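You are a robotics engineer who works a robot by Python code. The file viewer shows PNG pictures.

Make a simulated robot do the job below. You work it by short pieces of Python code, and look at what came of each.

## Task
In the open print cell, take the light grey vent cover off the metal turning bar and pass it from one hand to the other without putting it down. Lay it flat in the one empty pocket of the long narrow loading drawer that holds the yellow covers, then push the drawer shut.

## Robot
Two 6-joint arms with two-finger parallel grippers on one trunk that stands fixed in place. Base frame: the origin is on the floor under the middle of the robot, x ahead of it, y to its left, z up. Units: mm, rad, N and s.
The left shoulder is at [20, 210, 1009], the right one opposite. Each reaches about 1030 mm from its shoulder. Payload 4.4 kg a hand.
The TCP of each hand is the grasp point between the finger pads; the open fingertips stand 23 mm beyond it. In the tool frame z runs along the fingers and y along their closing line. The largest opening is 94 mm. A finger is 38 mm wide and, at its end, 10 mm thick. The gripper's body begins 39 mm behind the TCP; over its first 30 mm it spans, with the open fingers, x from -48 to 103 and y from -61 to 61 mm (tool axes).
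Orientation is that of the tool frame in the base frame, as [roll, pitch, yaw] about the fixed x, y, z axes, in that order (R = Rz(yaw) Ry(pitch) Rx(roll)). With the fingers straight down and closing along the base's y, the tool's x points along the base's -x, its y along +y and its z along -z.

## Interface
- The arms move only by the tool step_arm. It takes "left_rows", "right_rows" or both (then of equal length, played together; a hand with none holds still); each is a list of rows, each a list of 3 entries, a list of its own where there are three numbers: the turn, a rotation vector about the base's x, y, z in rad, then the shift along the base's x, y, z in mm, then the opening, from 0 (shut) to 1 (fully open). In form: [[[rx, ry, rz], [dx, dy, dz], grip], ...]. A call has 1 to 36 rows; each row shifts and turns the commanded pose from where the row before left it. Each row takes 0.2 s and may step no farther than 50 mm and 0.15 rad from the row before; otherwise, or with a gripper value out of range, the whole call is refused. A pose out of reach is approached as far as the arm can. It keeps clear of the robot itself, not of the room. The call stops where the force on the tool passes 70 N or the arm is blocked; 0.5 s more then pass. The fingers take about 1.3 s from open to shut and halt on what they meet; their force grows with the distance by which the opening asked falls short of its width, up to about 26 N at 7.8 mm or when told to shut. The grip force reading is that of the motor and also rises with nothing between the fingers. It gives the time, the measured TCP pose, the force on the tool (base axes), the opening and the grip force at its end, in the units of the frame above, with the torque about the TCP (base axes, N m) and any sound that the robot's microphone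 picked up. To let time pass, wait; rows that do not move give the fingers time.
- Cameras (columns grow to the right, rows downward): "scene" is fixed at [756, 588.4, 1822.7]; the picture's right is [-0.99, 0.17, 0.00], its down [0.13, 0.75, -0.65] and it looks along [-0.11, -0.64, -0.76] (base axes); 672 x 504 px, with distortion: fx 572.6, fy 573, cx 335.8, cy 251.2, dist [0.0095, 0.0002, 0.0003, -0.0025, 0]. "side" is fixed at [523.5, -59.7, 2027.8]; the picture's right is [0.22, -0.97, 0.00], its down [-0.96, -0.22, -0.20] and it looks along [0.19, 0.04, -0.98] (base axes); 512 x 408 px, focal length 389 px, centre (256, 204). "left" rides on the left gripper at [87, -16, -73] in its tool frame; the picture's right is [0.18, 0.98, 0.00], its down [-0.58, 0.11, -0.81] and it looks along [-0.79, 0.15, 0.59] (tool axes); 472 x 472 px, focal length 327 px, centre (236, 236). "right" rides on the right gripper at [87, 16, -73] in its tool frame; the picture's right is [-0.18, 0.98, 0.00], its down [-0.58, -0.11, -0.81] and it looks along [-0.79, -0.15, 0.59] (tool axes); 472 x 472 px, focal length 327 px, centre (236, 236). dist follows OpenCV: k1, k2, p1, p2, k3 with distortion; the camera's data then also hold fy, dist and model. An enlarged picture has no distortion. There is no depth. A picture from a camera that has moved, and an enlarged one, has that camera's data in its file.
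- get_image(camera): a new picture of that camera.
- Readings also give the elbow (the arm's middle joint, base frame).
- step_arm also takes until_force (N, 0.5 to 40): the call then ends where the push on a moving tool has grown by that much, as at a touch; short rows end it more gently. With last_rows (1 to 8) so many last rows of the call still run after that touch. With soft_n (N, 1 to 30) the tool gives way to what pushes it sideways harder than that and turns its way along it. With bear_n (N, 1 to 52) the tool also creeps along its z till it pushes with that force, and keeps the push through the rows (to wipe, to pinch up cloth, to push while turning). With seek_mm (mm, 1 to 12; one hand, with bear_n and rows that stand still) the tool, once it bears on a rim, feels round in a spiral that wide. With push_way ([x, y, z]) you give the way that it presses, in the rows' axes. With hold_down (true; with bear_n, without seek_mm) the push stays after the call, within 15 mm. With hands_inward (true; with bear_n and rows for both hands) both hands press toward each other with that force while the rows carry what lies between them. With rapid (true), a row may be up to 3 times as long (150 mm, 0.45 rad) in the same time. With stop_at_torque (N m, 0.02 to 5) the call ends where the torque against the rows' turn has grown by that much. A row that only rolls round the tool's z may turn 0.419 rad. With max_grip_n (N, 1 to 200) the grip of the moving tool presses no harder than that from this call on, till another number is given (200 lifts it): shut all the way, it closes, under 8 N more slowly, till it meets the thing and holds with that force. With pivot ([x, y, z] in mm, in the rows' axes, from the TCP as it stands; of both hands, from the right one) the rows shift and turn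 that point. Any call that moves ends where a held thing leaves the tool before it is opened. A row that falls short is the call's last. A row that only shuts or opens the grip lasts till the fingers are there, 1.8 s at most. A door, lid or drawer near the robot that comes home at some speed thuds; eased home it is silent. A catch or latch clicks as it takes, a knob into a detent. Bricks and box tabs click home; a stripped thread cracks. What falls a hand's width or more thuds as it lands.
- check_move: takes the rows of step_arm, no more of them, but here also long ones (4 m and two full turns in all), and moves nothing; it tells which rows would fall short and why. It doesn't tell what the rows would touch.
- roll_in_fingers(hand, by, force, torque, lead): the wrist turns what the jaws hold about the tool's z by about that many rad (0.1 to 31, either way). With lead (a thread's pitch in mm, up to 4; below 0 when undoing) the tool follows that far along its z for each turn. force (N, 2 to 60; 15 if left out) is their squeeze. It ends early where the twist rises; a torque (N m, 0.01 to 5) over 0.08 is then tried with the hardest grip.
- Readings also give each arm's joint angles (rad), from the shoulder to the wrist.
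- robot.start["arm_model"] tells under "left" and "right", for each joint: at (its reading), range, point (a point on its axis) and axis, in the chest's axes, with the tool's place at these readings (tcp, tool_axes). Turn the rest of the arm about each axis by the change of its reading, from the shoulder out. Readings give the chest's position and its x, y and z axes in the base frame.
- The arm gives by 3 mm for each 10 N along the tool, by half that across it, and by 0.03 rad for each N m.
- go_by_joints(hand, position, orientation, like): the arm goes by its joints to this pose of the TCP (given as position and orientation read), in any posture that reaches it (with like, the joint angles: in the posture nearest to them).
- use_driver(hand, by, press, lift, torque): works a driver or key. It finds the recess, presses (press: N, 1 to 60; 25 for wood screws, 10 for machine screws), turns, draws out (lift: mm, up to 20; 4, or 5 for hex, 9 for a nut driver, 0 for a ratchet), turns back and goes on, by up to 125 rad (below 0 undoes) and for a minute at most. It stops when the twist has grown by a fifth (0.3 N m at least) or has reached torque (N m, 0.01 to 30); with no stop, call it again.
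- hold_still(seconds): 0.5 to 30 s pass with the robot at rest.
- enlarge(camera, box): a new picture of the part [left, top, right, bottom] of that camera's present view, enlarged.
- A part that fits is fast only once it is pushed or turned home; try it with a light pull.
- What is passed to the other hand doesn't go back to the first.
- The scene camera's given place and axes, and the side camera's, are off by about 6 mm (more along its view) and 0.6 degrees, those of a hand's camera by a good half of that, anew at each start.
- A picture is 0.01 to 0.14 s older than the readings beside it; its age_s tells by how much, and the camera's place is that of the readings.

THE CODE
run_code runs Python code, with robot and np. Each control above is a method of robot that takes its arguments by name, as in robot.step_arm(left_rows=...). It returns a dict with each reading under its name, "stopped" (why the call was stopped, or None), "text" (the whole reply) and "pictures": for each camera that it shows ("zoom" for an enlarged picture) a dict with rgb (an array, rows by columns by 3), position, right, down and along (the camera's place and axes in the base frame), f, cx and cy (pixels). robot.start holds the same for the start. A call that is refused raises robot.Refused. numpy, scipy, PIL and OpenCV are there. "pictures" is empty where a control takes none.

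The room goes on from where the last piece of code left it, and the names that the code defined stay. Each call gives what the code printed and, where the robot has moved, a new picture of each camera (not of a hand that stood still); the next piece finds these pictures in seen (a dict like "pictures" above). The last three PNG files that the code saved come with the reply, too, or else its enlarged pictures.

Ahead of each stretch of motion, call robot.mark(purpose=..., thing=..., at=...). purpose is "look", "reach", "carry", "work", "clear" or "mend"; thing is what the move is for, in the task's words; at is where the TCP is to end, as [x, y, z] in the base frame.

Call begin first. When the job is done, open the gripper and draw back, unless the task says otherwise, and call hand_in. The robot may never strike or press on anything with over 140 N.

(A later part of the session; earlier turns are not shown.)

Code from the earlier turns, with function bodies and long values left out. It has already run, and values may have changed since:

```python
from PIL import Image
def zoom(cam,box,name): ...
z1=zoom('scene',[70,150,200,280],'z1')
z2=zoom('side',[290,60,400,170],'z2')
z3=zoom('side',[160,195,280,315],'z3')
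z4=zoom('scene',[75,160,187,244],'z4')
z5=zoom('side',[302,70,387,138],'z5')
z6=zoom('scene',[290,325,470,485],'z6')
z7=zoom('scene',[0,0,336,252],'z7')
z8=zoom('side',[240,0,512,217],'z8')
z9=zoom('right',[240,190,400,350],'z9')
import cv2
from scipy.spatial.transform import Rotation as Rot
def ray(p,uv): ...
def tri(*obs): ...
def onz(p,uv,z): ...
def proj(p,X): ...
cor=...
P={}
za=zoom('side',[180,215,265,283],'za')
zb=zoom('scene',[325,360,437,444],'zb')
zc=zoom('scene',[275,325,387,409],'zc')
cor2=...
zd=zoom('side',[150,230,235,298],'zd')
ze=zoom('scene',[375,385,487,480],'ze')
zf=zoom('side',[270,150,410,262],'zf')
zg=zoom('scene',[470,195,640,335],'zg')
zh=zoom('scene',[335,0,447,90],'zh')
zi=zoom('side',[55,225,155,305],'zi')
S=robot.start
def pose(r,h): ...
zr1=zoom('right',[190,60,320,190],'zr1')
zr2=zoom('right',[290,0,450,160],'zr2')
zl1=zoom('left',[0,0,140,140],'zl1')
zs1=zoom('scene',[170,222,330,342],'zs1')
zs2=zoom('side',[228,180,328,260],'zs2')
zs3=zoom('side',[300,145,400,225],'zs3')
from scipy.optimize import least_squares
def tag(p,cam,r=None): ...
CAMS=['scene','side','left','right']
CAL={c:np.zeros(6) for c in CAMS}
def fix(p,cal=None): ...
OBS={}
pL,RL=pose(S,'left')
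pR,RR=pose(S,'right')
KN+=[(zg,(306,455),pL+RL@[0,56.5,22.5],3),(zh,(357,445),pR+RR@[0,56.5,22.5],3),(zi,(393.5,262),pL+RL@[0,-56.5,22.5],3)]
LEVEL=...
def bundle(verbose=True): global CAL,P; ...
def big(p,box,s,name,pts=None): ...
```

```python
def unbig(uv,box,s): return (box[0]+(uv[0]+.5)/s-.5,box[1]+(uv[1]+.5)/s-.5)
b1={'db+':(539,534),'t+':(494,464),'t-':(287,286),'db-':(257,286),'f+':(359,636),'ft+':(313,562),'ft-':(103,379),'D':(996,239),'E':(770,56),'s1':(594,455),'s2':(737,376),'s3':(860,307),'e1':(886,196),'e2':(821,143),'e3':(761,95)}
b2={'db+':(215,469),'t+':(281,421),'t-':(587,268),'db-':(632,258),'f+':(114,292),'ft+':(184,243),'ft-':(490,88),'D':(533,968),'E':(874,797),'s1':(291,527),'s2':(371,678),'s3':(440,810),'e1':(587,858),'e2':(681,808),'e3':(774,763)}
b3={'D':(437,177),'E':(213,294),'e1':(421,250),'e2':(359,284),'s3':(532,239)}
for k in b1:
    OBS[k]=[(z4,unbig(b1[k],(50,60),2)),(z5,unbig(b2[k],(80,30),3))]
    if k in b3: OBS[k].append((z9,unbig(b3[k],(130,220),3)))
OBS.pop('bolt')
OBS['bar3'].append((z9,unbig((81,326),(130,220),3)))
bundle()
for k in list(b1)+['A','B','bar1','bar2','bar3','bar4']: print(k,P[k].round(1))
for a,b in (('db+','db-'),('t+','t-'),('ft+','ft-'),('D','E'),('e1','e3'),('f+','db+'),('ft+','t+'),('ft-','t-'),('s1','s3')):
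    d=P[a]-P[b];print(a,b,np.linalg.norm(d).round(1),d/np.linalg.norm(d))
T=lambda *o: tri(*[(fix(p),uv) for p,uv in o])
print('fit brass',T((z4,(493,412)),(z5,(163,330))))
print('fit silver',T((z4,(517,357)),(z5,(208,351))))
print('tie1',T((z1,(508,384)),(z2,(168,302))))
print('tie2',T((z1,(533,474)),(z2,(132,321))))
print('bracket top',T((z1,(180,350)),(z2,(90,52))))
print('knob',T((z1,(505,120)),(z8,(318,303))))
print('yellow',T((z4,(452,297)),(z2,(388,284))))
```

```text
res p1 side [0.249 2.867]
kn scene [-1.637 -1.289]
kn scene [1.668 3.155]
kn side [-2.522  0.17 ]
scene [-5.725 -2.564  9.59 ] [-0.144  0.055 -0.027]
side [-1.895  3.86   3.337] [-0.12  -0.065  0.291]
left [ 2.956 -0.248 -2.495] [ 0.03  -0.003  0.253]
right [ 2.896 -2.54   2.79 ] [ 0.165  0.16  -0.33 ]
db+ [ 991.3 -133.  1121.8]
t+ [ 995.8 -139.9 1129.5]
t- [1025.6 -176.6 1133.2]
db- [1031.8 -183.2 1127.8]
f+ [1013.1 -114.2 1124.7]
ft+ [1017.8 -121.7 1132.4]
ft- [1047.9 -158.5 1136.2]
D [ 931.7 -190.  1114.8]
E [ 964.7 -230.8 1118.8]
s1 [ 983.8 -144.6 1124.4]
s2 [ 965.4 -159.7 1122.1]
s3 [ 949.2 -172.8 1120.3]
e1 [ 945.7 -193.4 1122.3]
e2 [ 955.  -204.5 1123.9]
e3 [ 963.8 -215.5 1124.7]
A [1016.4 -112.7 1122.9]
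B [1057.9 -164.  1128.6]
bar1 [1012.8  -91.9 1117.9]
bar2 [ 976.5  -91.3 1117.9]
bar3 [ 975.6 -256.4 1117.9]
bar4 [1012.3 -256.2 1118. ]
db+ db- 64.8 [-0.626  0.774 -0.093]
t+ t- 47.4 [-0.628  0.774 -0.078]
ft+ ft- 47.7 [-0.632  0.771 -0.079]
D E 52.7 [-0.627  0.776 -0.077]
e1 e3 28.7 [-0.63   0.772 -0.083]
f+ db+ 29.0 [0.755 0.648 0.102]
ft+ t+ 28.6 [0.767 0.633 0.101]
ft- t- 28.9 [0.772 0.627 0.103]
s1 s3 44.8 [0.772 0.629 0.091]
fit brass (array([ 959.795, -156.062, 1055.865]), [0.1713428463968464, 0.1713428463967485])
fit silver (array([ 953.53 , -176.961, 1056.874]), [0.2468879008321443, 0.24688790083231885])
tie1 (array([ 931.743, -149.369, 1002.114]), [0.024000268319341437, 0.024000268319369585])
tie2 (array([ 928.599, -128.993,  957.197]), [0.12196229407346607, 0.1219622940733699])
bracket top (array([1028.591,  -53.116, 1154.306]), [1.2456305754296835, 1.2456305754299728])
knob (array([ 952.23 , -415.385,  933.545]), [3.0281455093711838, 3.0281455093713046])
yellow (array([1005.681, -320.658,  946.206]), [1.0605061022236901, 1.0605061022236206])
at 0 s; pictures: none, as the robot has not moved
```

```python
print('wallR inner',T((zs1,(556,227)),(zf,(188,321))))
print('wallR outer',T((zs1,(580,246)),(zf,(166,329))))
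print('wallL inner',T((zs1,(288,457)),(zs2,(331,27))))
print('wallL outer',T((zs1,(313,481)),(zs2,(303,39))))
sc0=tag(dict(S['pictures']['scene']),'scene');sd0=tag(dict(S['pictures']['side']),'side')
zw=T((zs1,(556,227)),(zf,(188,321)))[0][2]
print('wallR end',onz(fix(sc0),(404,197),zw),'wallL end',onz(fix(sc0),(150,414),zw))
print('panel top corners',T((ze,(147,398)),(zd,(169,76))),T((ze,(166,418)),(zd,(151,84))),T((ze,(455,27)),(zd,(314,395))),T((ze,(477,43)),(zd,(295,403))),sep='\n')
print('handle bends',T((ze,(318,450)),(zd,(130,180))),T((ze,(490,220)),(zd,(212,366))),sep='\n')
print('rail',T((ze,(137,414)),(zd,(196,86))))
print('printer rod ends',T((z7,(165,188)),(z8,(357,143))),T((z7,(5,270)),(z8,(290,28))))
za1=zoom('scene',[336,0,672,252],'za1')
za2=zoom('side',[256,204,512,408],'za2')
za3=zoom('scene',[0,252,336,504],'za3')
```

```text
wallR inner (array([ 701.87 , -232.207,  764.182]), [0.5233917999495518, 0.5233917999497592])
wallR outer (array([ 690.474, -214.106,  767.84 ]), [0.11585116944468693, 0.11585116944460774])
wallL inner (array([ 855.007, -106.276,  765.949]), [0.25555669322429336, 0.25555669322413116])
wallL outer (array([843.294, -90.096, 765.618]), [0.34544999726219733, 0.3454499972620806])
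wallR end [ 406.759 -445.762  764.182] wallL end [1034.561   53.096  764.182]
panel top corners
(array([586.627, 218.383, 763.094]), [0.1336952316191941, 0.13369523161877733])
(array([581.053, 226.46 , 763.17 ]), [0.9250960048394082, 0.9250960048395396])
(array([440.469, 101.009, 761.148]), [0.14440101815652462, 0.1444010181564425])
(array([434.613, 109.46 , 762.882]), [0.06953625133258985, 0.06953625133257785])
handle bends
(array([526.886, 233.238, 726.799]), [1.4677201078919422, 1.467720107891948])
(array([440.935, 162.998, 728.44 ]), [0.39757227127529665, 0.39757227127527195])
rail (array([585.938, 210.57 , 726.378]), [0.4316746421638628, 0.4316746421638519])
printer rod ends (array([1051.065, -339.13 , 1222.996]), [2.5394273943502492, 2.539427394350276]) (array([1166.185, -232.473, 1236.799]), [5.458517668398551, 5.458517668398205])
za1 (506, 672, 3) {'position': array([ 756. ,  588.4, 1822.7]), 'right': array([-0.986,  0.165,  0.   ]), 'down': array([ 0.126,  0.753, -0.645]), 'along': array([-0.106, -0.636, -0.764]), 'f': 1143.9, 'cx': -0.4, 'cy': 502.5, 'age_s': 0.113}
za2 (408, 512, 3) {'position': array([ 523.5,  -59.7, 2027.8]), 'right': array([ 0.223, -0.975,  0.   ]), 'down': array([-0.955, -0.219, -0.199]), 'along': array([ 0.194,  0.044, -0.98 ]), 'f': 777.4, 'cx': 0.0, 'cy': 0.0, 'age_s': 0.106}
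za3 (506, 672, 3) {'position': array([ 756. ,  588.4, 1822.7]), 'right': array([-0.986,  0.165,  0.   ]), 'down': array([ 0.126,  0.753, -0.645]), 'along': array([-0.106, -0.636, -0.764]), 'f': 1151.9, 'cx': 670.5, 'cy': -1.5, 'age_s': 0.113}
at 0 s; pictures: za1.png, za2.png, za3.png
```

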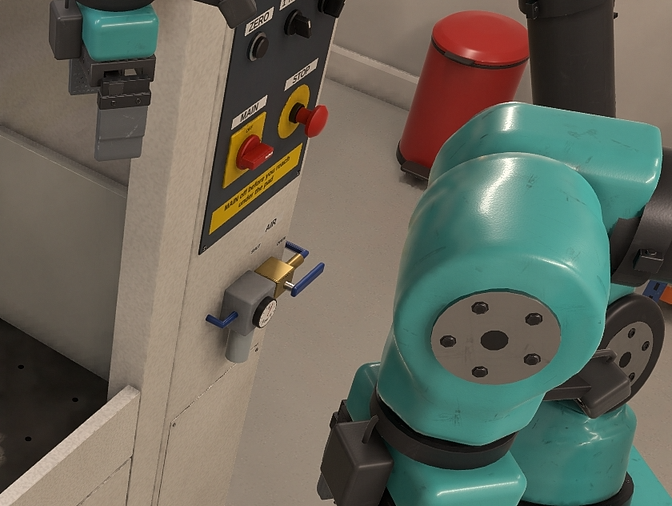

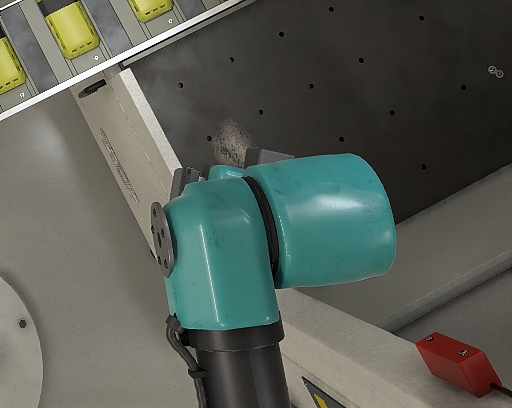

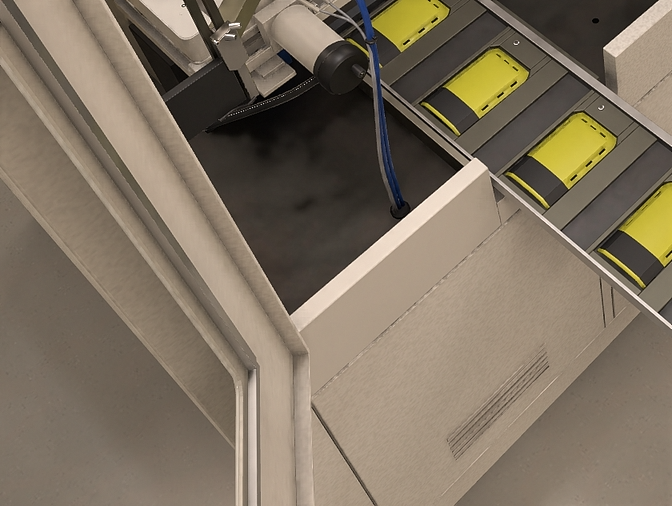

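```python
AM=S['arm_model'];CH=np.array(S['chest position'])
def fk(h,q,full=False):
    m=AM[h];R=np.eye(3);t=np.zeros(3);pts=[];axs=[]
    for i in range(7):
        p=np.array(m['point'][i]);a=np.array(m['axis'][i])
        pts.append(R@p+t+CH);axs.append(R@a)
        if np.linalg.norm(a)>.5:
            Ri=Rot.from_rotvec(a/np.linalg.norm(a)*(q[i]-m['at'][i])).as_matrix()
            t=t+R@(p-Ri@p);R=R@Ri
    A=np.array(m['tool_axes']).T;U,_,Vt=np.linalg.svd(A)
    out=(R@np.array(m['tcp'])+t+CH,R@U@Vt)
    return out+(np.array(pts),np.array(axs)) if full else out
IDX=[0,1,3,4,5,6]
def ik(h,p,R,q0):
    rg=np.array(AM[h]['range'])[IDX]
    def f(x):
        q=np.zeros(7);q[IDX]=x;pp,RR=fk(h,q)
        return np.concatenate([pp-p,200*Rot.from_matrix(RR@R.T).as_rotvec(),0.05*(x-np.array(q0)[IDX])])
    s=least_squares(f,np.clip(np.array(q0)[IDX],rg[:,0]+1e-4,rg[:,1]-1e-4),bounds=(rg[:,0],rg[:,1]))
    q=np.zeros(7);q[IDX]=s.x;return q,np.linalg.norm(s.fun[:6])
nrm=lambda a:np.array(a,float)/np.linalg.norm(a)
cu=nrm([0.771,0.629,0.099]);cv=nrm([-0.628,0.774,-0.081]);cn=nrm(np.cross(cu,cv));cv=np.cross(cn,cu)
RC=np.array([cu,cv,cn]).T
cend=(P['D']+P['E'])/2
cc=cend+57.5*cu-2*cn
for k in list(b1)+['A','B','bar2','bar3']: print(k,(RC.T@(P[k]-cc)).round(1))
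qR0=np.array(S['right_joint angles']);qL0=np.array(S['left_joint angles'])
def frame(z,x):
    z=nrm(z);x=nrm(np.array(x)-z*(z@np.array(x)));return np.array([x,np.cross(z,x),z]).T
from scipy.spatial.transform import Slerp
def simpath(h,q,poses,show=1):
    for i,(p,R) in enumerate(poses):
        q2,e=ik(h,p,R,q);_,_,pts,ax=fk(h,q2,True)
        if show and (i%show==0 or i==len(poses)-1): print(i,p.round(0),q2.round(2),'dq %.2f e %.1f'%(abs(q2-q).max(),e),'elb',pts[3].round(0),'wr',pts[5].round(0))
        q=q2
    return q
def lin(p0,R0,p1,R1,n):
    s=Slerp([0,1],Rot.from_matrix([R0,R1]))
    return [(p0+(p1-p0)*t,s(t).as_matrix()) for t in np.linspace(0,1,n+1)[1:]]
for ang in (0,-20,-39):
  for sg in (1,-1):
    Q=Rot.from_rotvec(cn*np.radians(ang)).as_matrix()
    Rg=frame(Q@cu,sg*Q@cv);pg=cc-58*cu+8*cv+5*cn
    print('ang',ang,'sg',sg)
    simpath('right',qR0,lin(pR,RR,pg-70*Rg[:,2],Rg,16)+[(pg,Rg)],4)
```

```text
db+ [24.9 32.9  1.5]
t+ [24.9 24.1  8.6]
t- [ 25.1 -23.4   8.4]
db- [ 25.2 -31.9   2.3]
f+ [53.9 33.6  1.6]
ft+ [53.5 24.3  8.7]
ft- [ 54.  -23.4   8.5]
D [-57.6  26.3   2.1]
E [-57.4 -26.3   1.9]
s1 [12.1 28.3  5. ]
s2 [-11.8  28.2   5. ]
s3 [-32.7  28.4   5.4]
e1 [-48.1  14.4   7.8]
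e2 [-47.8  -0.2   8.2]
e3 [-47.9 -14.4   7.9]
A [57.1 32.9 -0.7]
B [ 57.5 -33.3  -0.3]
bar2 [39.3 74.8 -0.5]
bar3 [-65.1 -52.9  -0.4]
ang 0 sg 1
0 [ 548. -277. 1283.] [-0.27  0.23  0.    1.49 -0.26  1.45  0.34] dq 0.09 e 0.0 elb [ 159. -326. 1442.] wr [ 538. -294. 1458.]
4 [ 639. -270. 1237.] [-0.13  0.34  0.    1.39  0.08  1.12  0.25] dq 0.09 e 0.0 elb [ 212. -333. 1419.] wr [ 589. -345. 1389.]
8 [ 729. -262. 1192.] [-0.    0.49  0.    1.28  0.56  0.87  0.01] dq 0.14 e 0.0 elb [ 276. -344. 1379.] wr [ 640. -376. 1294.]
12 [ 820. -254. 1146.] [ 0.11  0.7   0.    1.12  1.19  0.79 -0.36] dq 0.16 e 0.0 elb [ 350. -357. 1309.] wr [ 699. -378. 1182.]
16 [ 942. -205. 1119.] [ 0.08  1.05  0.    0.65  1.52  0.76 -0.4 ] dq 0.29 e 0.0 elb [ 444. -311. 1184.] wr [ 806. -316. 1102.]
ang 0 sg -1
0 [ 548. -277. 1283.] [-0.32  0.21  0.    1.57 -0.42  1.39  0.27] dq 0.14 e 0.0 elb [ 149. -324. 1446.] wr [ 527. -269. 1458.]
4 [ 639. -270. 1237.] [-0.26  0.24  0.    1.8  -0.87  0.76  0.16] dq 0.17 e 0.0 elb [ 166. -326. 1440.] wr [ 538. -248. 1381.]
8 [ 729. -262. 1192.] [ 0.04  0.36  0.    1.83 -2.6   0.17  1.25] dq 0.75 e 0.0 elb [ 225. -363. 1403.] wr [ 573. -269. 1275.]
12 [ 820. -254. 1146.] [ 0.04  0.6   0.    1.54 -2.86  0.21  1.1 ] dq 0.10 e 87.8 elb [ 316. -346. 1347.] wr [ 663. -245. 1226.]
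16 [ 942. -205. 1119.] [ 0.05  1.    0.    1.1  -1.19 -0.8  -0.98] dq 0.26 e 0.0 elb [ 435. -306. 1207.] wr [ 806. -316. 1102.]
ang -20 sg 1
0 [ 547. -276. 1282.] [-0.28  0.22  0.    1.51 -0.27  1.43  0.36] dq 0.11 e 0.0 elb [ 155. -327. 1443.] wr [ 535. -292. 1458.]
4 [ 635. -263. 1237.] [-0.16  0.29  0.    1.49 -0.    0.97  0.38] dq 0.12 e 0.0 elb [ 192. -333. 1428.] wr [ 569. -329. 1387.]
8 [ 723. -250. 1191.] [-0.06  0.42  0.    1.45  0.5   0.55  0.13] dq 0.17 e 0.0 elb [ 247. -338. 1399.] wr [ 606. -341. 1288.]
12 [ 811. -237. 1145.] [ 0.08  0.62  0.    1.32  1.59  0.47 -0.72] dq 0.31 e 0.0 elb [ 324. -354. 1336.] wr [ 657. -320. 1175.]
16 [ 942. -205. 1119.] [ 0.08  0.97  0.    0.91  2.16  0.53 -1.03] dq 0.33 e 0.0 elb [ 427. -319. 1216.] wr [ 776. -262. 1098.]
ang -20 sg -1
0 [ 547. -276. 1282.] [-0.32  0.21  0.    1.57 -0.43  1.41  0.3 ] dq 0.12 e 0.0 elb [ 151. -322. 1445.] wr [ 529. -265. 1458.]
4 [ 635. -263. 1237.] [-0.3   0.26  0.    1.79 -0.93  0.89  0.28] dq 0.15 e 0.0 elb [ 174. -317. 1439.] wr [ 544. -224. 1383.]
8 [ 723. -250. 1191.] [-0.09  0.38  0.    1.9  -2.06  0.48  0.87] dq 0.37 e 0.0 elb [ 229. -336. 1410.] wr [ 573. -220. 1279.]
12 [ 811. -237. 1145.] [ 0.02  0.6   0.    1.67 -2.86  0.53  1.2 ] dq 0.08 e 38.2 elb [ 317. -339. 1348.] wr [ 641. -215. 1190.]
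16 [ 942. -205. 1119.] [-0.01  0.94  0.    1.1  -2.86  0.34  0.92] dq 0.33 e 94.0 elb [ 421. -289. 1239.] wr [ 779. -183. 1159.]
ang -39 sg 1
0 [ 547. -275. 1282.] [-0.29  0.21  0.    1.52 -0.29  1.41  0.39] dq 0.13 e 0.0 elb [ 152. -327. 1444.] wr [ 532. -289. 1458.]
4 [ 634. -256. 1236.] [-0.2   0.26  0.    1.58 -0.12  0.84  0.54] dq 0.15 e 0.0 elb [ 178. -332. 1434.] wr [ 554. -310. 1385.]
8 [ 721. -237. 1191.] [-0.14  0.38  0.    1.62  0.2   0.24  0.51] dq 0.14 e 0.0 elb [ 230. -326. 1413.] wr [ 584. -300. 1283.]
12 [ 808. -219. 1145.] [ 0.08  0.6   0.    1.53  2.55  0.41 -1.63] dq 0.43 e 0.0 elb [ 318. -355. 1341.] wr [ 637. -256. 1169.]
16 [ 942. -205. 1119.] [ 0.06  0.96  0.    1.09  2.86  0.6  -1.68] dq 0.32 e 11.5 elb [ 426. -313. 1221.] wr [ 768. -217. 1095.]
ang -39 sg -1
0 [ 547. -275. 1282.] [-0.33  0.22  0.    1.56 -0.44  1.43  0.32] dq 0.10 e 0.0 elb [ 154. -321. 1445.] wr [ 532. -261. 1458.]
4 [ 634. -256. 1236.] [-0.32  0.3   0.    1.75 -0.95  1.01  0.37] dq 0.15 e 0.0 elb [ 187. -306. 1437.] wr [ 554. -202. 1385.]
8 [ 721. -237. 1191.] [-0.19  0.42  0.    1.88 -1.81  0.74  0.76] dq 0.25 e 0.0 elb [ 244. -309. 1409.] wr [ 584. -175. 1284.]
12 [ 808. -219. 1145.] [-0.03  0.63  0.    1.73 -2.74  0.77  1.16] dq 0.21 e 0.0 elb [ 328. -323. 1345.] wr [ 637. -181. 1170.]
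16 [ 942. -205. 1119.] [-0.01  0.96  0.    1.17 -2.86  0.65  1.  ] dq 0.33 e 41.6 elb [ 426. -285. 1231.] wr [ 772. -167. 1121.]
at 0 s; pictures: none, as the robot has not moved
```

```python
def vline(o1,o2):
    a,d=ray(fix(o1[0]),o1[1]);b,e=ray(fix(o2[0]),o2[1])
    t=np.linalg.solve(np.array([d[:2],-e[:2]]).T,b[:2]-a[:2]);return a[:2]+t[0]*d[:2]
for z in (za1,za3): tag(z,'scene')
tag(za2,'side')
for a in ((110,380),(140,380)):
    for b in ((400,335),(400,378)): print(a,b,vline((za1,a),(za2,b)))
def bez(pts,t):
    pts=[np.array(p,float) for p in pts]
    while len(pts)>1: pts=[a+(b-a)*t for a,b in zip(pts[:-1],pts[1:])]
    return pts[0]
def ease(n,a=.25,b=.3):
    t=(np.arange(n)+.5)/n;v=np.minimum(1,np.minimum(t/a if a else 1,(1-t)/b if b else 1));return np.cumsum(v)/v.sum()
def curve(pts,R0,R1,n,r0=0,r1=1,a=.25,b=.3):
    ts=np.linspace(0,1,400);C=np.array([bez(pts,t) for t in ts]);L=np.r_[0,np.cumsum(np.linalg.norm(np.diff(C,axis=0),axis=1))]
    sl=Slerp([0,1],Rot.from_matrix([R0,R1]));out=[]
    for s in ease(n,a,b):
        t=np.interp(s*L[-1],L,ts) if L[-1]>1e-6 else s
        out.append((bez(pts,t),sl(float(np.clip((s-r0)/(r1-r0),0,1))).as_matrix()))
    return out
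def rows(p0,R0,poses,g):
    if np.isscalar(g): g=[g]*len(poses)
    out=[]
    for (p,R),gi in zip(poses,g):
        out.append([[float(x) for x in Rot.from_matrix(R@R0.T).as_rotvec()],[float(x) for x in p-p0],float(gi)]);p0,R0=p,R
    return out
def mx(rw): return max(np.linalg.norm(r[0]) for r in rw),max(np.linalg.norm(r[1]) for r in rw)
Rg=frame(cu,cv);pg=cc-56*cu+8*cv+5*cn
ax=nrm(np.array([1,0,0])-cn*cn[0])
ppre=pg-62*ax
path=curve([pR,[640,-190,1180],ppre-90*ax+[0,15,0],ppre],RR,Rg,20,0,.95)
q=simpath('right',qR0,path+[(pg,Rg)],2)
rw=rows(pR,RR,path,np.linspace(1,.55,20));print(mx(rw))
print(robot.check_move(right_rows=rw)['text'])
```

```text
(110, 380) (400, 335) [ 443.565 -446.978]
(110, 380) (400, 378) [  -58.453 -2073.785]
(140, 380) (400, 335) [ 495.999 -180.648]
(140, 380) (400, 378) [ 432.895 -362.116]
0 [ 527. -278. 1292.] [-0.31  0.2   0.    1.52 -0.32  1.52  0.35] dq 0.01 e 0.0 elb [ 147. -326. 1446.] wr [ 525. -280. 1469.]
2 [ 542. -267. 1278.] [-0.29  0.21  0.    1.53 -0.26  1.42  0.36] dq 0.06 e 0.0 elb [ 153. -326. 1444.] wr [ 532. -285. 1454.]
4 [ 574. -248. 1249.] [-0.25  0.24  0.    1.54 -0.12  1.22  0.36] dq 0.11 e 0.0 elb [ 168. -327. 1439.] wr [ 546. -294. 1418.]
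6 [ 617. -227. 1215.] [-0.19  0.3   0.    1.55  0.08  0.98  0.3 ] dq 0.12 e 0.0 elb [ 193. -328. 1429.] wr [ 565. -306. 1365.]
8 [ 664. -212. 1184.] [-0.12  0.38  0.    1.52  0.37  0.78  0.14] dq 0.16 e 0.0 elb [ 228. -330. 1412.] wr [ 589. -315. 1306.]
10 [ 715. -202. 1155.] [-0.05  0.48  0.    1.45  0.76  0.67 -0.14] dq 0.21 e 0.0 elb [ 271. -335. 1385.] wr [ 617. -320. 1243.]
12 [ 768. -197. 1131.] [ 0.03  0.6   0.    1.35  1.2   0.67 -0.46] dq 0.22 e 0.0 elb [ 319. -343. 1345.] wr [ 652. -321. 1180.]
14 [ 822. -197. 1115.] [ 0.09  0.74  0.    1.23  1.57  0.75 -0.69] dq 0.17 e 0.0 elb [ 364. -348. 1297.] wr [ 692. -317. 1125.]
16 [ 861. -200. 1110.] [ 0.11  0.84  0.    1.12  1.78  0.81 -0.78] dq 0.08 e 0.0 elb [ 393. -347. 1258.] wr [ 724. -312. 1093.]
18 [ 880. -203. 1111.] [ 0.11  0.88  0.    1.03  1.73  0.8  -0.71] dq 0.04 e 0.0 elb [ 405. -341. 1244.] wr [ 744. -314. 1094.]
20 [ 944. -203. 1119.] [ 0.08  1.05  0.    0.64  1.52  0.75 -0.4 ] dq 0.38 e 0.0 elb [ 445. -309. 1182.] wr [ 807. -315. 1102.]
(np.float64(0.13122864924377012), np.float64(29.382113052897804))
every row is in reach
at 0 s; pictures: scene, side
```

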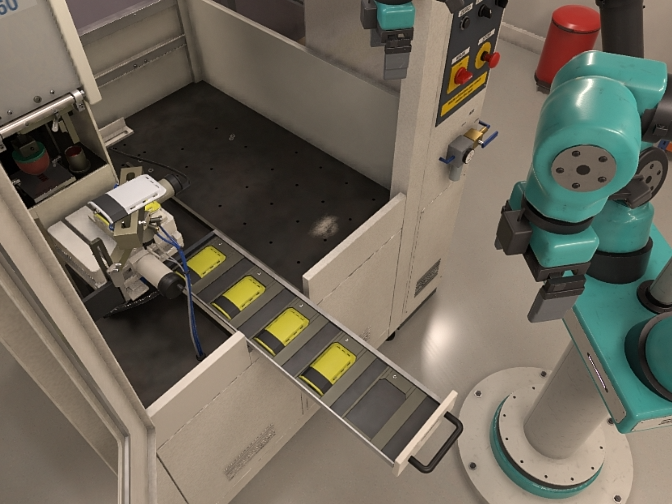

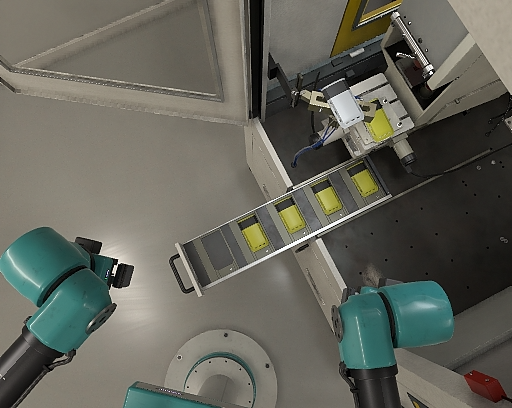

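```python
ppre=pg-42*cu+52*cv
path=curve([pR,[600,-150,1200],[760,-110,1110],ppre],RR,Rg,20,0,.95)
q=simpath('right',qR0,path+lin(ppre,Rg,pg,Rg,4),1)
rw=rows(pR,RR,path,np.linspace(1,.55,20));print(mx(rw))
print(robot.check_move(right_rows=rw)['text'])
```

```text
0 [ 526. -277. 1292.] [-0.31  0.2   0.    1.52 -0.32  1.52  0.35] dq 0.01 e 0.0 elb [ 147. -326. 1446.] wr [ 525. -280. 1469.]
1 [ 531. -270. 1287.] [-0.31  0.2   0.    1.53 -0.3   1.48  0.36] dq 0.04 e 0.0 elb [ 148. -326. 1446.] wr [ 526. -279. 1464.]
2 [ 538. -259. 1279.] [-0.31  0.21  0.    1.54 -0.26  1.42  0.38] dq 0.06 e 0.0 elb [ 150. -325. 1445.] wr [ 528. -277. 1455.]
3 [ 549. -244. 1267.] [-0.3   0.22  0.    1.56 -0.2   1.33  0.4 ] dq 0.09 e 0.0 elb [ 154. -324. 1444.] wr [ 531. -275. 1440.]
4 [ 565. -227. 1252.] [-0.29  0.23  0.    1.58 -0.13  1.21  0.41] dq 0.12 e 0.0 elb [ 161. -323. 1442.] wr [ 537. -273. 1420.]
5 [ 584. -209. 1235.] [-0.27  0.25  0.    1.59 -0.04  1.07  0.41] dq 0.14 e 0.0 elb [ 171. -322. 1439.] wr [ 544. -272. 1395.]
6 [ 605. -192. 1218.] [-0.25  0.28  0.    1.6   0.06  0.94  0.38] dq 0.13 e 0.0 elb [ 184. -320. 1435.] wr [ 553. -271. 1368.]
7 [ 628. -178. 1201.] [-0.23  0.32  0.    1.6   0.18  0.81  0.32] dq 0.12 e 0.0 elb [ 200. -318. 1429.] wr [ 564. -270. 1339.]
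8 [ 653. -167. 1186.] [-0.2   0.36  0.    1.59  0.34  0.71  0.22] dq 0.16 e 0.0 elb [ 220. -316. 1420.] wr [ 577. -270. 1308.]
9 [ 679. -158. 1171.] [-0.17  0.42  0.    1.55  0.53  0.63  0.07] dq 0.20 e 0.0 elb [ 243. -315. 1408.] wr [ 592. -270. 1277.]
10 [ 706. -152. 1156.] [-0.13  0.48  0.    1.51  0.76  0.59 -0.11] dq 0.23 e 0.0 elb [ 268. -316. 1393.] wr [ 608. -270. 1245.]
11 [ 735. -149. 1144.] [-0.08  0.54  0.    1.45  1.01  0.58 -0.3 ] dq 0.25 e 0.0 elb [ 294. -319. 1374.] wr [ 627. -271. 1213.]
12 [ 764. -149. 1132.] [-0.04  0.61  0.    1.39  1.25  0.6  -0.49] dq 0.24 e 0.0 elb [ 320. -324. 1351.] wr [ 648. -273. 1182.]
13 [ 794. -153. 1123.] [ 0.01  0.68  0.    1.32  1.46  0.65 -0.64] dq 0.21 e 0.0 elb [ 345. -329. 1326.] wr [ 670. -276. 1152.]
14 [ 821. -161. 1117.] [ 0.04  0.74  0.    1.26  1.62  0.71 -0.73] dq 0.16 e 0.0 elb [ 367. -333. 1301.] wr [ 691. -281. 1127.]
15 [ 843. -169. 1113.] [ 0.07  0.8   0.    1.19  1.74  0.75 -0.79] dq 0.11 e 0.0 elb [ 383. -336. 1279.] wr [ 709. -285. 1108.]
16 [ 859. -177. 1112.] [ 0.09  0.84  0.    1.14  1.81  0.79 -0.81] dq 0.08 e 0.0 elb [ 394. -337. 1262.] wr [ 723. -289. 1095.]
17 [ 870. -184. 1111.] [ 0.09  0.86  0.    1.09  1.78  0.79 -0.77] dq 0.06 e 0.0 elb [ 401. -336. 1253.] wr [ 734. -295. 1093.]
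18 [ 877. -188. 1111.] [ 0.09  0.88  0.    1.05  1.76  0.79 -0.74] dq 0.03 e 0.0 elb [ 404. -336. 1247.] wr [ 740. -299. 1093.]
19 [ 879. -189. 1111.] [ 0.1   0.88  0.    1.04  1.76  0.79 -0.73] dq 0.01 e 0.0 elb [ 405. -336. 1246.] wr [ 743. -301. 1093.]
20 [ 895. -193. 1113.] [ 0.09  0.92  0.    0.96  1.71  0.77 -0.66] dq 0.09 e 0.0 elb [ 415. -331. 1233.] wr [ 759. -304. 1095.]
21 [ 912. -196. 1115.] [ 0.09  0.96  0.    0.86  1.65  0.77 -0.58] dq 0.09 e 0.0 elb [ 424. -325. 1218.] wr [ 775. -308. 1098.]
22 [ 928. -200. 1117.] [ 0.08  1.    0.    0.76  1.59  0.76 -0.5 ] dq 0.10 e 0.0 elb [ 434. -318. 1202.] wr [ 791. -311. 1100.]
23 [ 944. -203. 1119.] [ 0.08  1.05  0.    0.64  1.52  0.75 -0.4 ] dq 0.12 e 0.0 elb [ 445. -309. 1182.] wr [ 807. -315. 1102.]
(np.float64(0.13122864924377012), np.float64(31.42114736417231))
every row is in reach
at 0 s; pictures: scene, side
```

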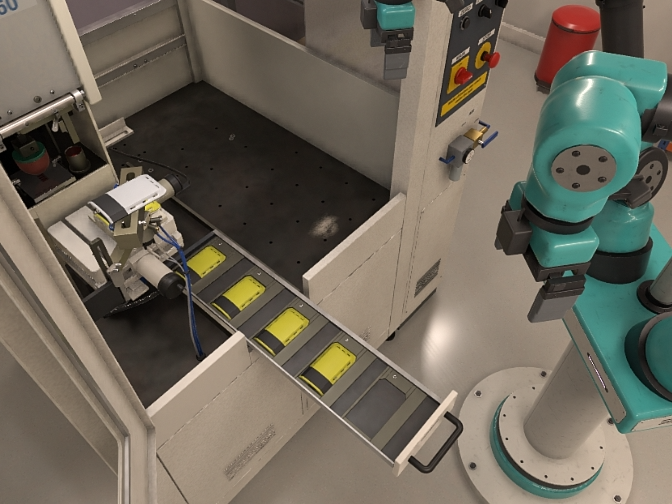

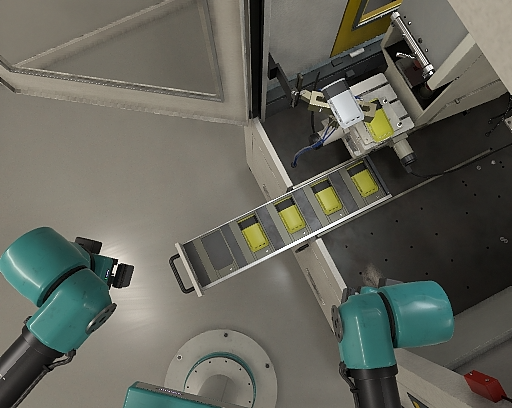

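```python
L_=lambda a:[float(x) for x in a]
robot.mark(purpose='reach',thing='light grey vent cover',at=L_(ppre))
r=robot.step_arm(right_rows=rw);print(r['text'])
print(ppre,Rot.from_matrix(Rg).as_euler('xyz'))
r1=r
y1=tag(zoom('right',[136,100,336,300],'y1'),'right')
y2=tag(zoom('scene',[75,130,299,298],'y2'),'scene')
y3=tag(zoom('side',[290,60,430,172],'y3'),'side')
```

```text
time_s: 4.7
left_position: [479.5, 225.4, 1319.0]
left_orientation: [-3.141, 0.003, -3.141]
left_wrist_force: [0.9, -0.1, -0.6]
left_torque: [-0.03, 0.01, 0.01]
left_finger_gap: 94.3
left_grasp_force: 0.1
left_joint angles: [-0.457, 0.136, 0.0, 1.59, -0.312, 1.574, 0.482]
left_elbow: [112.1, 322.7, 1453.4]
right_position: [880.5, -189.2, 1111.1]
right_orientation: [1.474, 0.076, 2.251]
right_wrist_force: [-0.2, -0.7, 0.0]
right_torque: [0.01, -0.01, -0.02]
right_finger_gap: 51.1
right_grasp_force: 0.0
right_joint angles: [0.096, 0.883, 0.0, 1.038, 1.751, 0.787, -0.721]
right_elbow: [406.9, -331.7, 1243.8]
right joints allow a turn about the tool's z of: [3.665, -2.269]
chest position: [-0.2, -0.3, 1009.1]
chest axes: [[1.0, 0.0, 0.0], [0.0, 1.0, 0.0], [0.0, 0.0, 1.0]]
[ 879.143 -189.239 1110.94 ] [1.471 0.081 2.247]
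y1 (472, 472, 3) {'position': array([ 767.2, -166.9, 1113.1]), 'right': array([-0.006, -0.145,  0.99 ]), 'down': array([-0.245, -0.959, -0.142]), 'along': array([ 0.97 , -0.243, -0.029]), 'f': 770.8, 'cx': 236.0, 'cy': 321.0, 'age_s': 0.016}
y2 (506, 672, 3) {'position': array([ 756. ,  588.4, 1822.7]), 'right': array([-0.986,  0.165,  0.   ]), 'down': array([ 0.126,  0.753, -0.645]), 'along': array([-0.106, -0.636, -0.764]), 'f': 1725.0, 'cx': 782.0, 'cy': 364.6, 'age_s': 0.112}
y3 (408, 512, 3) {'position': array([ 523.5,  -59.7, 2027.8]), 'right': array([ 0.223, -0.975,  0.   ]), 'down': array([-0.955, -0.219, -0.199]), 'along': array([ 0.194,  0.044, -0.98 ]), 'f': 1415.9, 'cx': -122.9, 'cy': 524.6, 'age_s': 0.105}
at 5 s; pictures: scene, right, side, y1.png, y2.png, y3.png
```

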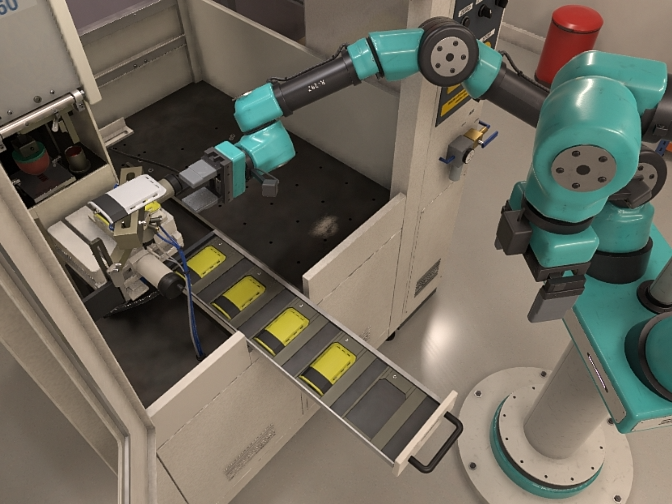

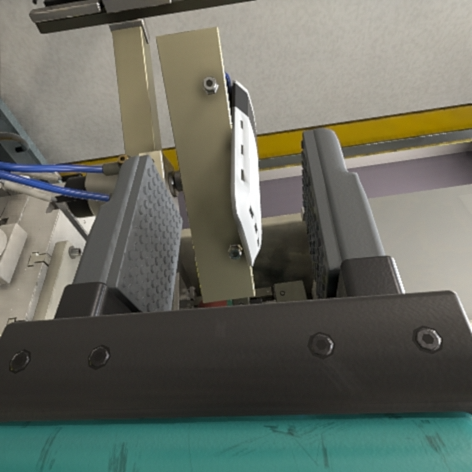

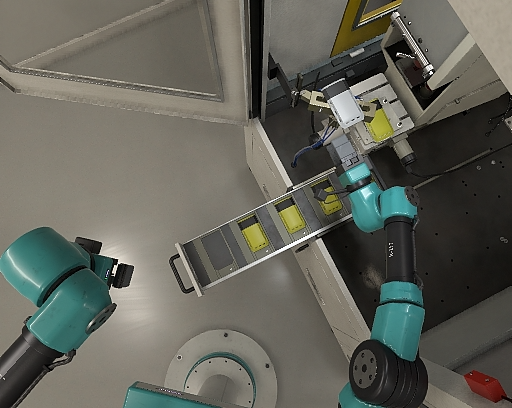

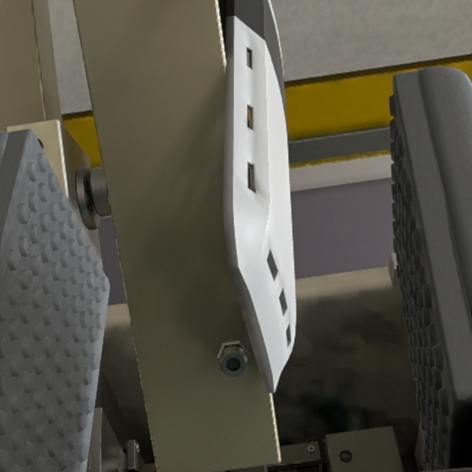

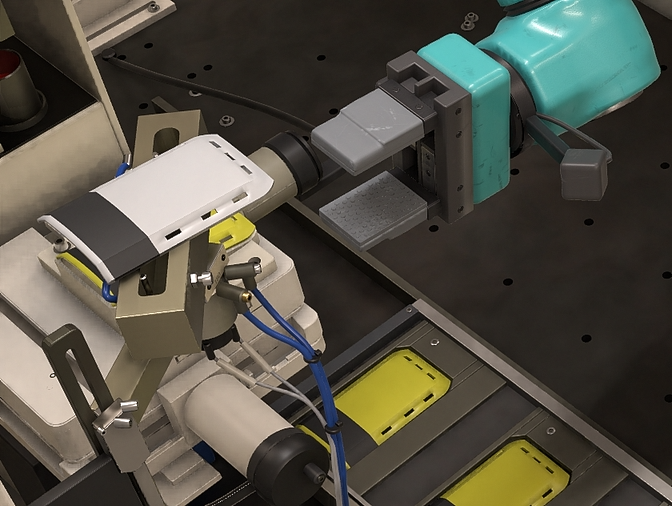

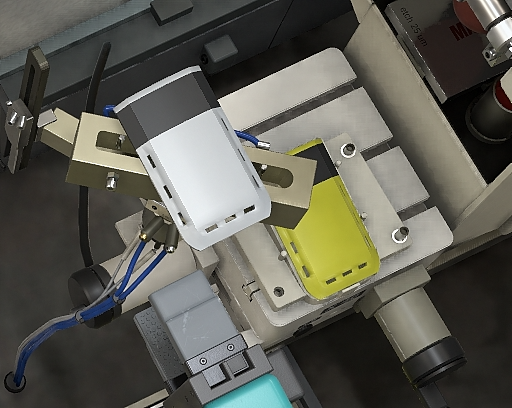

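```python
for k,uv in {'s1':(249.5,57),'s2':(250.5,117),'s3':(251.5,176),'e1':(272.5,265),'e2':(282.5,302),'e3':(288.5,337),'db+':(234,16),'E':(274,391)}.items():
    print(k,proj(fix(y1),P[k]),uv);OBS[k].append((y1,uv))
p,R=pose(r1,'right')
y4=tag(zoom('scene',[150,140,262,224],'y4'),'scene')
y5=tag(zoom('side',[305,110,390,178],'y5'),'side')
pts=[p+R@np.array([sx*19,y,23]) for sx in(-1,1) for y in (-35.5,-25.5,25.5,35.5)]
big(y4,[130,70,470,350],3,'b1',[proj(fix(y4),X) for X in pts])
big(y5,[120,90,370,330],3,'b2',[proj(fix(y5),X) for X in pts])
rr=tag(dict(seen['right']),'right')
y6=tag(zoom('right',[150,15,310,175],'y6'),'right')
```

```text
s1 [249.448  42.534] (249.5, 57)
s2 [250.102 100.633] (250.5, 117)
s3 [252.079 158.512] (251.5, 176)
e1 [273.231 248.776] (272.5, 265)
e2 [283.387 286.888] (282.5, 302)
e3 [289.39  321.222] (288.5, 337)
db+ [233.155   1.49 ] (234, 16)
E [274.119 378.998] (274, 391)
y4 (506, 672, 3) {'position': array([ 756. ,  588.4, 1822.7]), 'right': array([-0.986,  0.165,  0.   ]), 'down': array([ 0.126,  0.753, -0.645]), 'along': array([-0.106, -0.636, -0.764]), 'f': 3450.2, 'cx': 1115.5, 'cy': 668.9, 'age_s': 0.112}
y5 (408, 512, 3) {'position': array([ 523.5,  -59.7, 2027.8]), 'right': array([ 0.223, -0.975,  0.   ]), 'down': array([-0.955, -0.219, -0.199]), 'along': array([ 0.194,  0.044, -0.98 ]), 'f': 2332.1, 'cx': -293.0, 'cy': 564.0, 'age_s': 0.105}
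y6 (472, 472, 3) {'position': array([ 767.2, -166.9, 1113.1]), 'right': array([-0.006, -0.145,  0.99 ]), 'down': array([-0.245, -0.959, -0.142]), 'along': array([ 0.97 , -0.243, -0.029]), 'f': 963.5, 'cx': 253.7, 'cy': 652.0, 'age_s': 0.016}
at 5 s; pictures: b1.png, b2.png, y6.png
```

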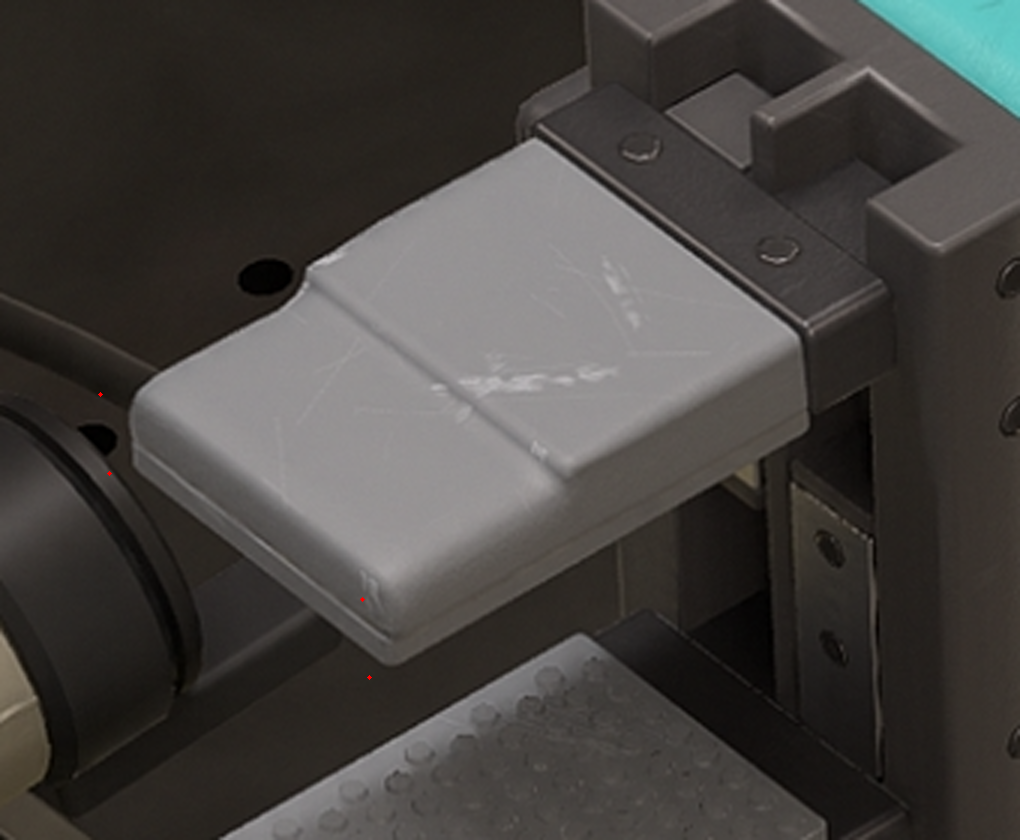

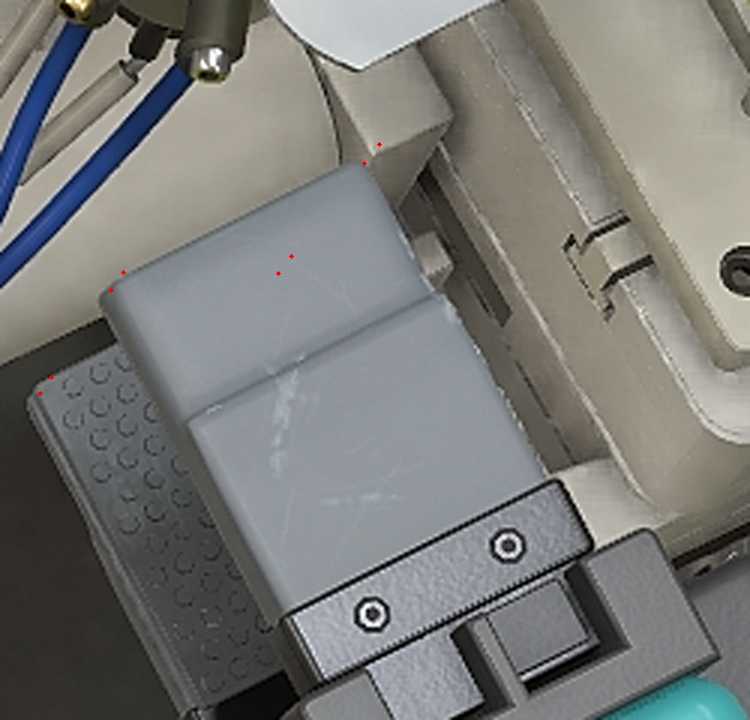

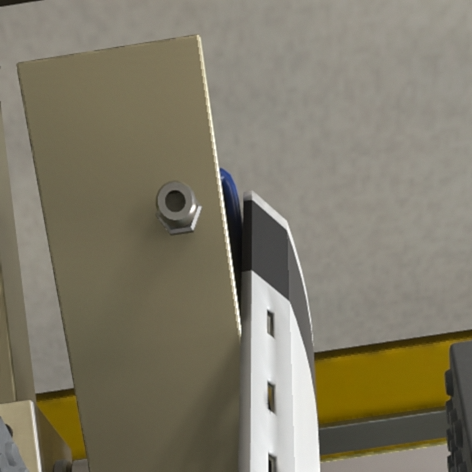

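```python
p,R=pose(r1,'right')
KN+=[(y4,unbig((390,668),(130,70),3),p+R@[19,25.5,23],1.5),(y4,unbig((127,462),(130,70),3),p+R@[-19,25.5,23],1.5),
(y5,unbig((108,279),(120,90),3),p+R@[19,35.5,23],1.5),(y5,unbig((370,152),(120,90),3),p+R@[-19,35.5,23],1.5)]
rt0=tag(dict(S['pictures']['right']),'right');lt0=tag(dict(S['pictures']['left']),'left')
KN+=[(rr,(303,131),p+R@[19,25.55,23],2),(rr,(149,153),p+R@[19,-25.55,23],2),(rr,(183,218),p+R@[-19,-25.55,23],2),
(rt0,(93,162),pR+RR@[19,-47,23],2),(rt0,(138,226),pR+RR@[-19,-47,23],2),(rt0,(373,120),pR+RR@[19,47,23],2),
(lt0,(87,106),pL+RL@[19,-47,23],2),(lt0,(357,148),pL+RL@[19,47,23],2),(lt0,(320,212),pL+RL@[-19,47,23],2)]
OBS['bar2'].append((y6,(200,35)));OBS['f+'].append((y6,(251,200)));OBS['t+'].append((y6,(290,301)));OBS['ft+'].append((y6,(285,229)))
OBS['s1'].append((y6,(270.5,323)))
bundle()
for k in list(b1)+['A','B','bar1','bar2','bar3','bar4','p1','p2','p4','p5']: print(k,P[k].round(1))
```

```text
res p1 side [0.294 3.033]
kn scene [-1.091 -4.743]
kn scene [4.586 0.607]
kn side [-4.35   0.159]
kn scene [-0.313  0.617]
kn scene [0.737 1.193]
kn side [0.971 0.15 ]
kn side [-1.172 -0.345]
kn right [-1.24  2.5 ]
kn right [3.989 2.569]
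kn right [2.811 4.553]
kn right [ 1.69  -3.593]
kn right [ 0.799 -2.456]
kn right [-4.16  -2.886]
kn left [ 0.936 -0.151]
kn left [ 0.768 -0.383]
kn left [-1.65   2.002]
scene [-6.125 -3.137  7.215] [-0.25   0.004  0.016]
side [0.104 4.685 1.24 ] [-0.034 -0.112  0.324]
left [ 4.863  1.361 -1.149] [ 0.164 -0.077  0.301]
right [ 0.536 -4.904  3.856] [ 0.047  0.177 -0.243]
db+ [ 994.1 -134.6 1119.6]
t+ [ 998.6 -141.5 1127.4]
t- [1028.7 -178.6 1130.9]
db- [1034.9 -185.2 1125.4]
f+ [1016.3 -116.2 1122.2]
ft+ [1020.8 -123.2 1129.8]
ft- [1051.1 -160.4 1133.9]
D [ 934.2 -192.  1112.1]
E [ 967.4 -232.8 1116.3]
s1 [ 986.6 -146.3 1122. ]
s2 [ 968.1 -161.5 1119.7]
s3 [ 951.8 -174.7 1117.7]
e1 [ 948.3 -195.3 1119.7]
e2 [ 957.6 -206.5 1121.3]
e3 [ 966.6 -218.  1122. ]
A [1019.4 -114.3 1120.5]
B [1061.1 -165.9 1126.2]
bar1 [1015.8  -93.4 1115.4]
bar2 [ 979.4  -93.2 1115.4]
bar3 [ 978.4 -258.6 1115.3]
bar4 [1015.3 -258.6 1115.5]
p1 [662.5 103.7 716.5]
p2 [619.4 157.2 716.5]
p4 [529.4  75.2 716.5]
p5 [563.1  33.1 716.4]
at 5 s; pictures: none, as the robot has not moved
```

```python
MOD={'db+':(25,32.6,2),'db-':(25,-32.6,2),'t+':(25,23.8,8.6),'t-':(25,-23.8,8.6),'f+':(53.8,32.8,2),'f-':(53.8,-32.8,2),'ft+':(53.8,23.8,8.6),'ft-':(53.8,-23.8,8.6),'D':(-57.5,26.3,2),'E':(-57.5,-26.3,2),
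's1':(12.1,28.3,5.1),'s2':(-11.8,28.3,5.1),'s3':(-32.7,28.3,5.3),'s1-':(12.1,-28.3,5.1),'s2-':(-11.8,-28.3,5.1),'s3-':(-32.7,-28.3,5.3),'e1':(-48,14.4,7.8),'e2':(-48,0,8.2),'e3':(-48,-14.4,7.8)}
ks=[k for k in MOD if k in P]
Am=np.array([MOD[k] for k in ks]);Bm=np.array([P[k] for k in ks])
RC=Rot.align_vectors(Bm-Bm.mean(0),Am-Am.mean(0))[0].as_matrix();cc=Bm.mean(0)-RC@Am.mean(0);cu,cv,cn=RC.T
print(cc,RC.T,np.abs(Am@RC.T+cc-Bm).max())
for xx in (979,965):
    o,d=ray(fix(y1),(233,360));X=o+d*(xx-o[0])/d[0];print('bolt',X,RC.T@(X-cc))
Rg=frame(cu,cv);pg=cc-56*cu+13*cv+5*cn
print('lower tip corner x',(pg+Rg@[-19,-25,23]))
p,R=pose(r1,'right')
path=curve([p,pg-18*cu+8*cv,pg],R,Rg,8,a=.25,b=.5)
robot.mark(purpose='reach',thing='light grey vent cover',at=L_(pg))
r=robot.step_arm(right_rows=rows(p,R,path,[.5,.45,.4,.35,.31,.31,.31,.31]))
def rep(r,hs=('left','right')):
    print('t',r['time_s'],'stopped',r['stopped'],[l for l in r['text'].split('\n') if 'sound' in l.lower() or 'heard' in l.lower() or 'microphone' in l.lower()])
    for h in hs: print(h,r[h+'_position'],r[h+'_orientation'],'F',r[h+'_wrist_force'],'T',r[h+'_torque'],'gap',r[h+'_finger_gap'],r[h+'_grasp_force'],'q',r[h+'_joint angles'])
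    ex=[k for k in r if k not in S and 'allow' not in k]
    if ex: print({k:r[k] for k in ex})
rep(r,['right']);print(pg,Rot.from_matrix(Rg).as_euler('xyz'))
p,R=pose(r,'right');print('tcp in cover',RC.T@(p-cc))
y1=tag(zoom('scene',[75,150,215,255],'y1'),'scene')
y2=tag(zoom('side',[302,70,402,150],'y2'),'side')
```

```text
[ 995.511 -175.937 1117.979] [[ 0.768  0.633  0.099]
 [-0.627  0.774 -0.083]
 [-0.129  0.001  0.992]] 0.5268656476380045
bolt [ 979.    -226.042 1106.247] [-45.541 -27.478  -9.575]
bolt [ 965.    -221.789 1106.786] [-53.551 -15.448  -7.231]
lower tip corner x [ 976.504 -201.488 1095.376]
t 6.6 stopped None []
right [943.6, -201.1, 1117.2] [1.469, 0.083, 2.246] F [0.0, 0.7, -0.6] T [0.01, -0.02, 0.01] gap 28.9 0.1 q [0.08, 1.049, 0.0, 0.653, 1.532, 0.756, -0.417]
[ 943.7   -201.291 1116.324] [1.471 0.083 2.252]
tcp in cover [-55.869  13.138   5.882]
y1 (506, 672, 3) {'position': array([ 756. ,  588.4, 1822.7]), 'right': array([-0.986,  0.165,  0.   ]), 'down': array([ 0.126,  0.753, -0.645]), 'along': array([-0.106, -0.636, -0.764]), 'f': 2762.8, 'cx': 1252.5, 'cy': 487.2, 'age_s': 0.079}
y2 (408, 512, 3) {'position': array([ 523.5,  -59.7, 2027.8]), 'right': array([ 0.223, -0.975,  0.   ]), 'down': array([-0.955, -0.219, -0.199]), 'along': array([ 0.194,  0.044, -0.98 ]), 'f': 1982.3, 'cx': -233.6, 'cy': 683.4, 'age_s': 0.072}
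at 7 s; pictures: scene, right, side, y1.png, y2.png
```

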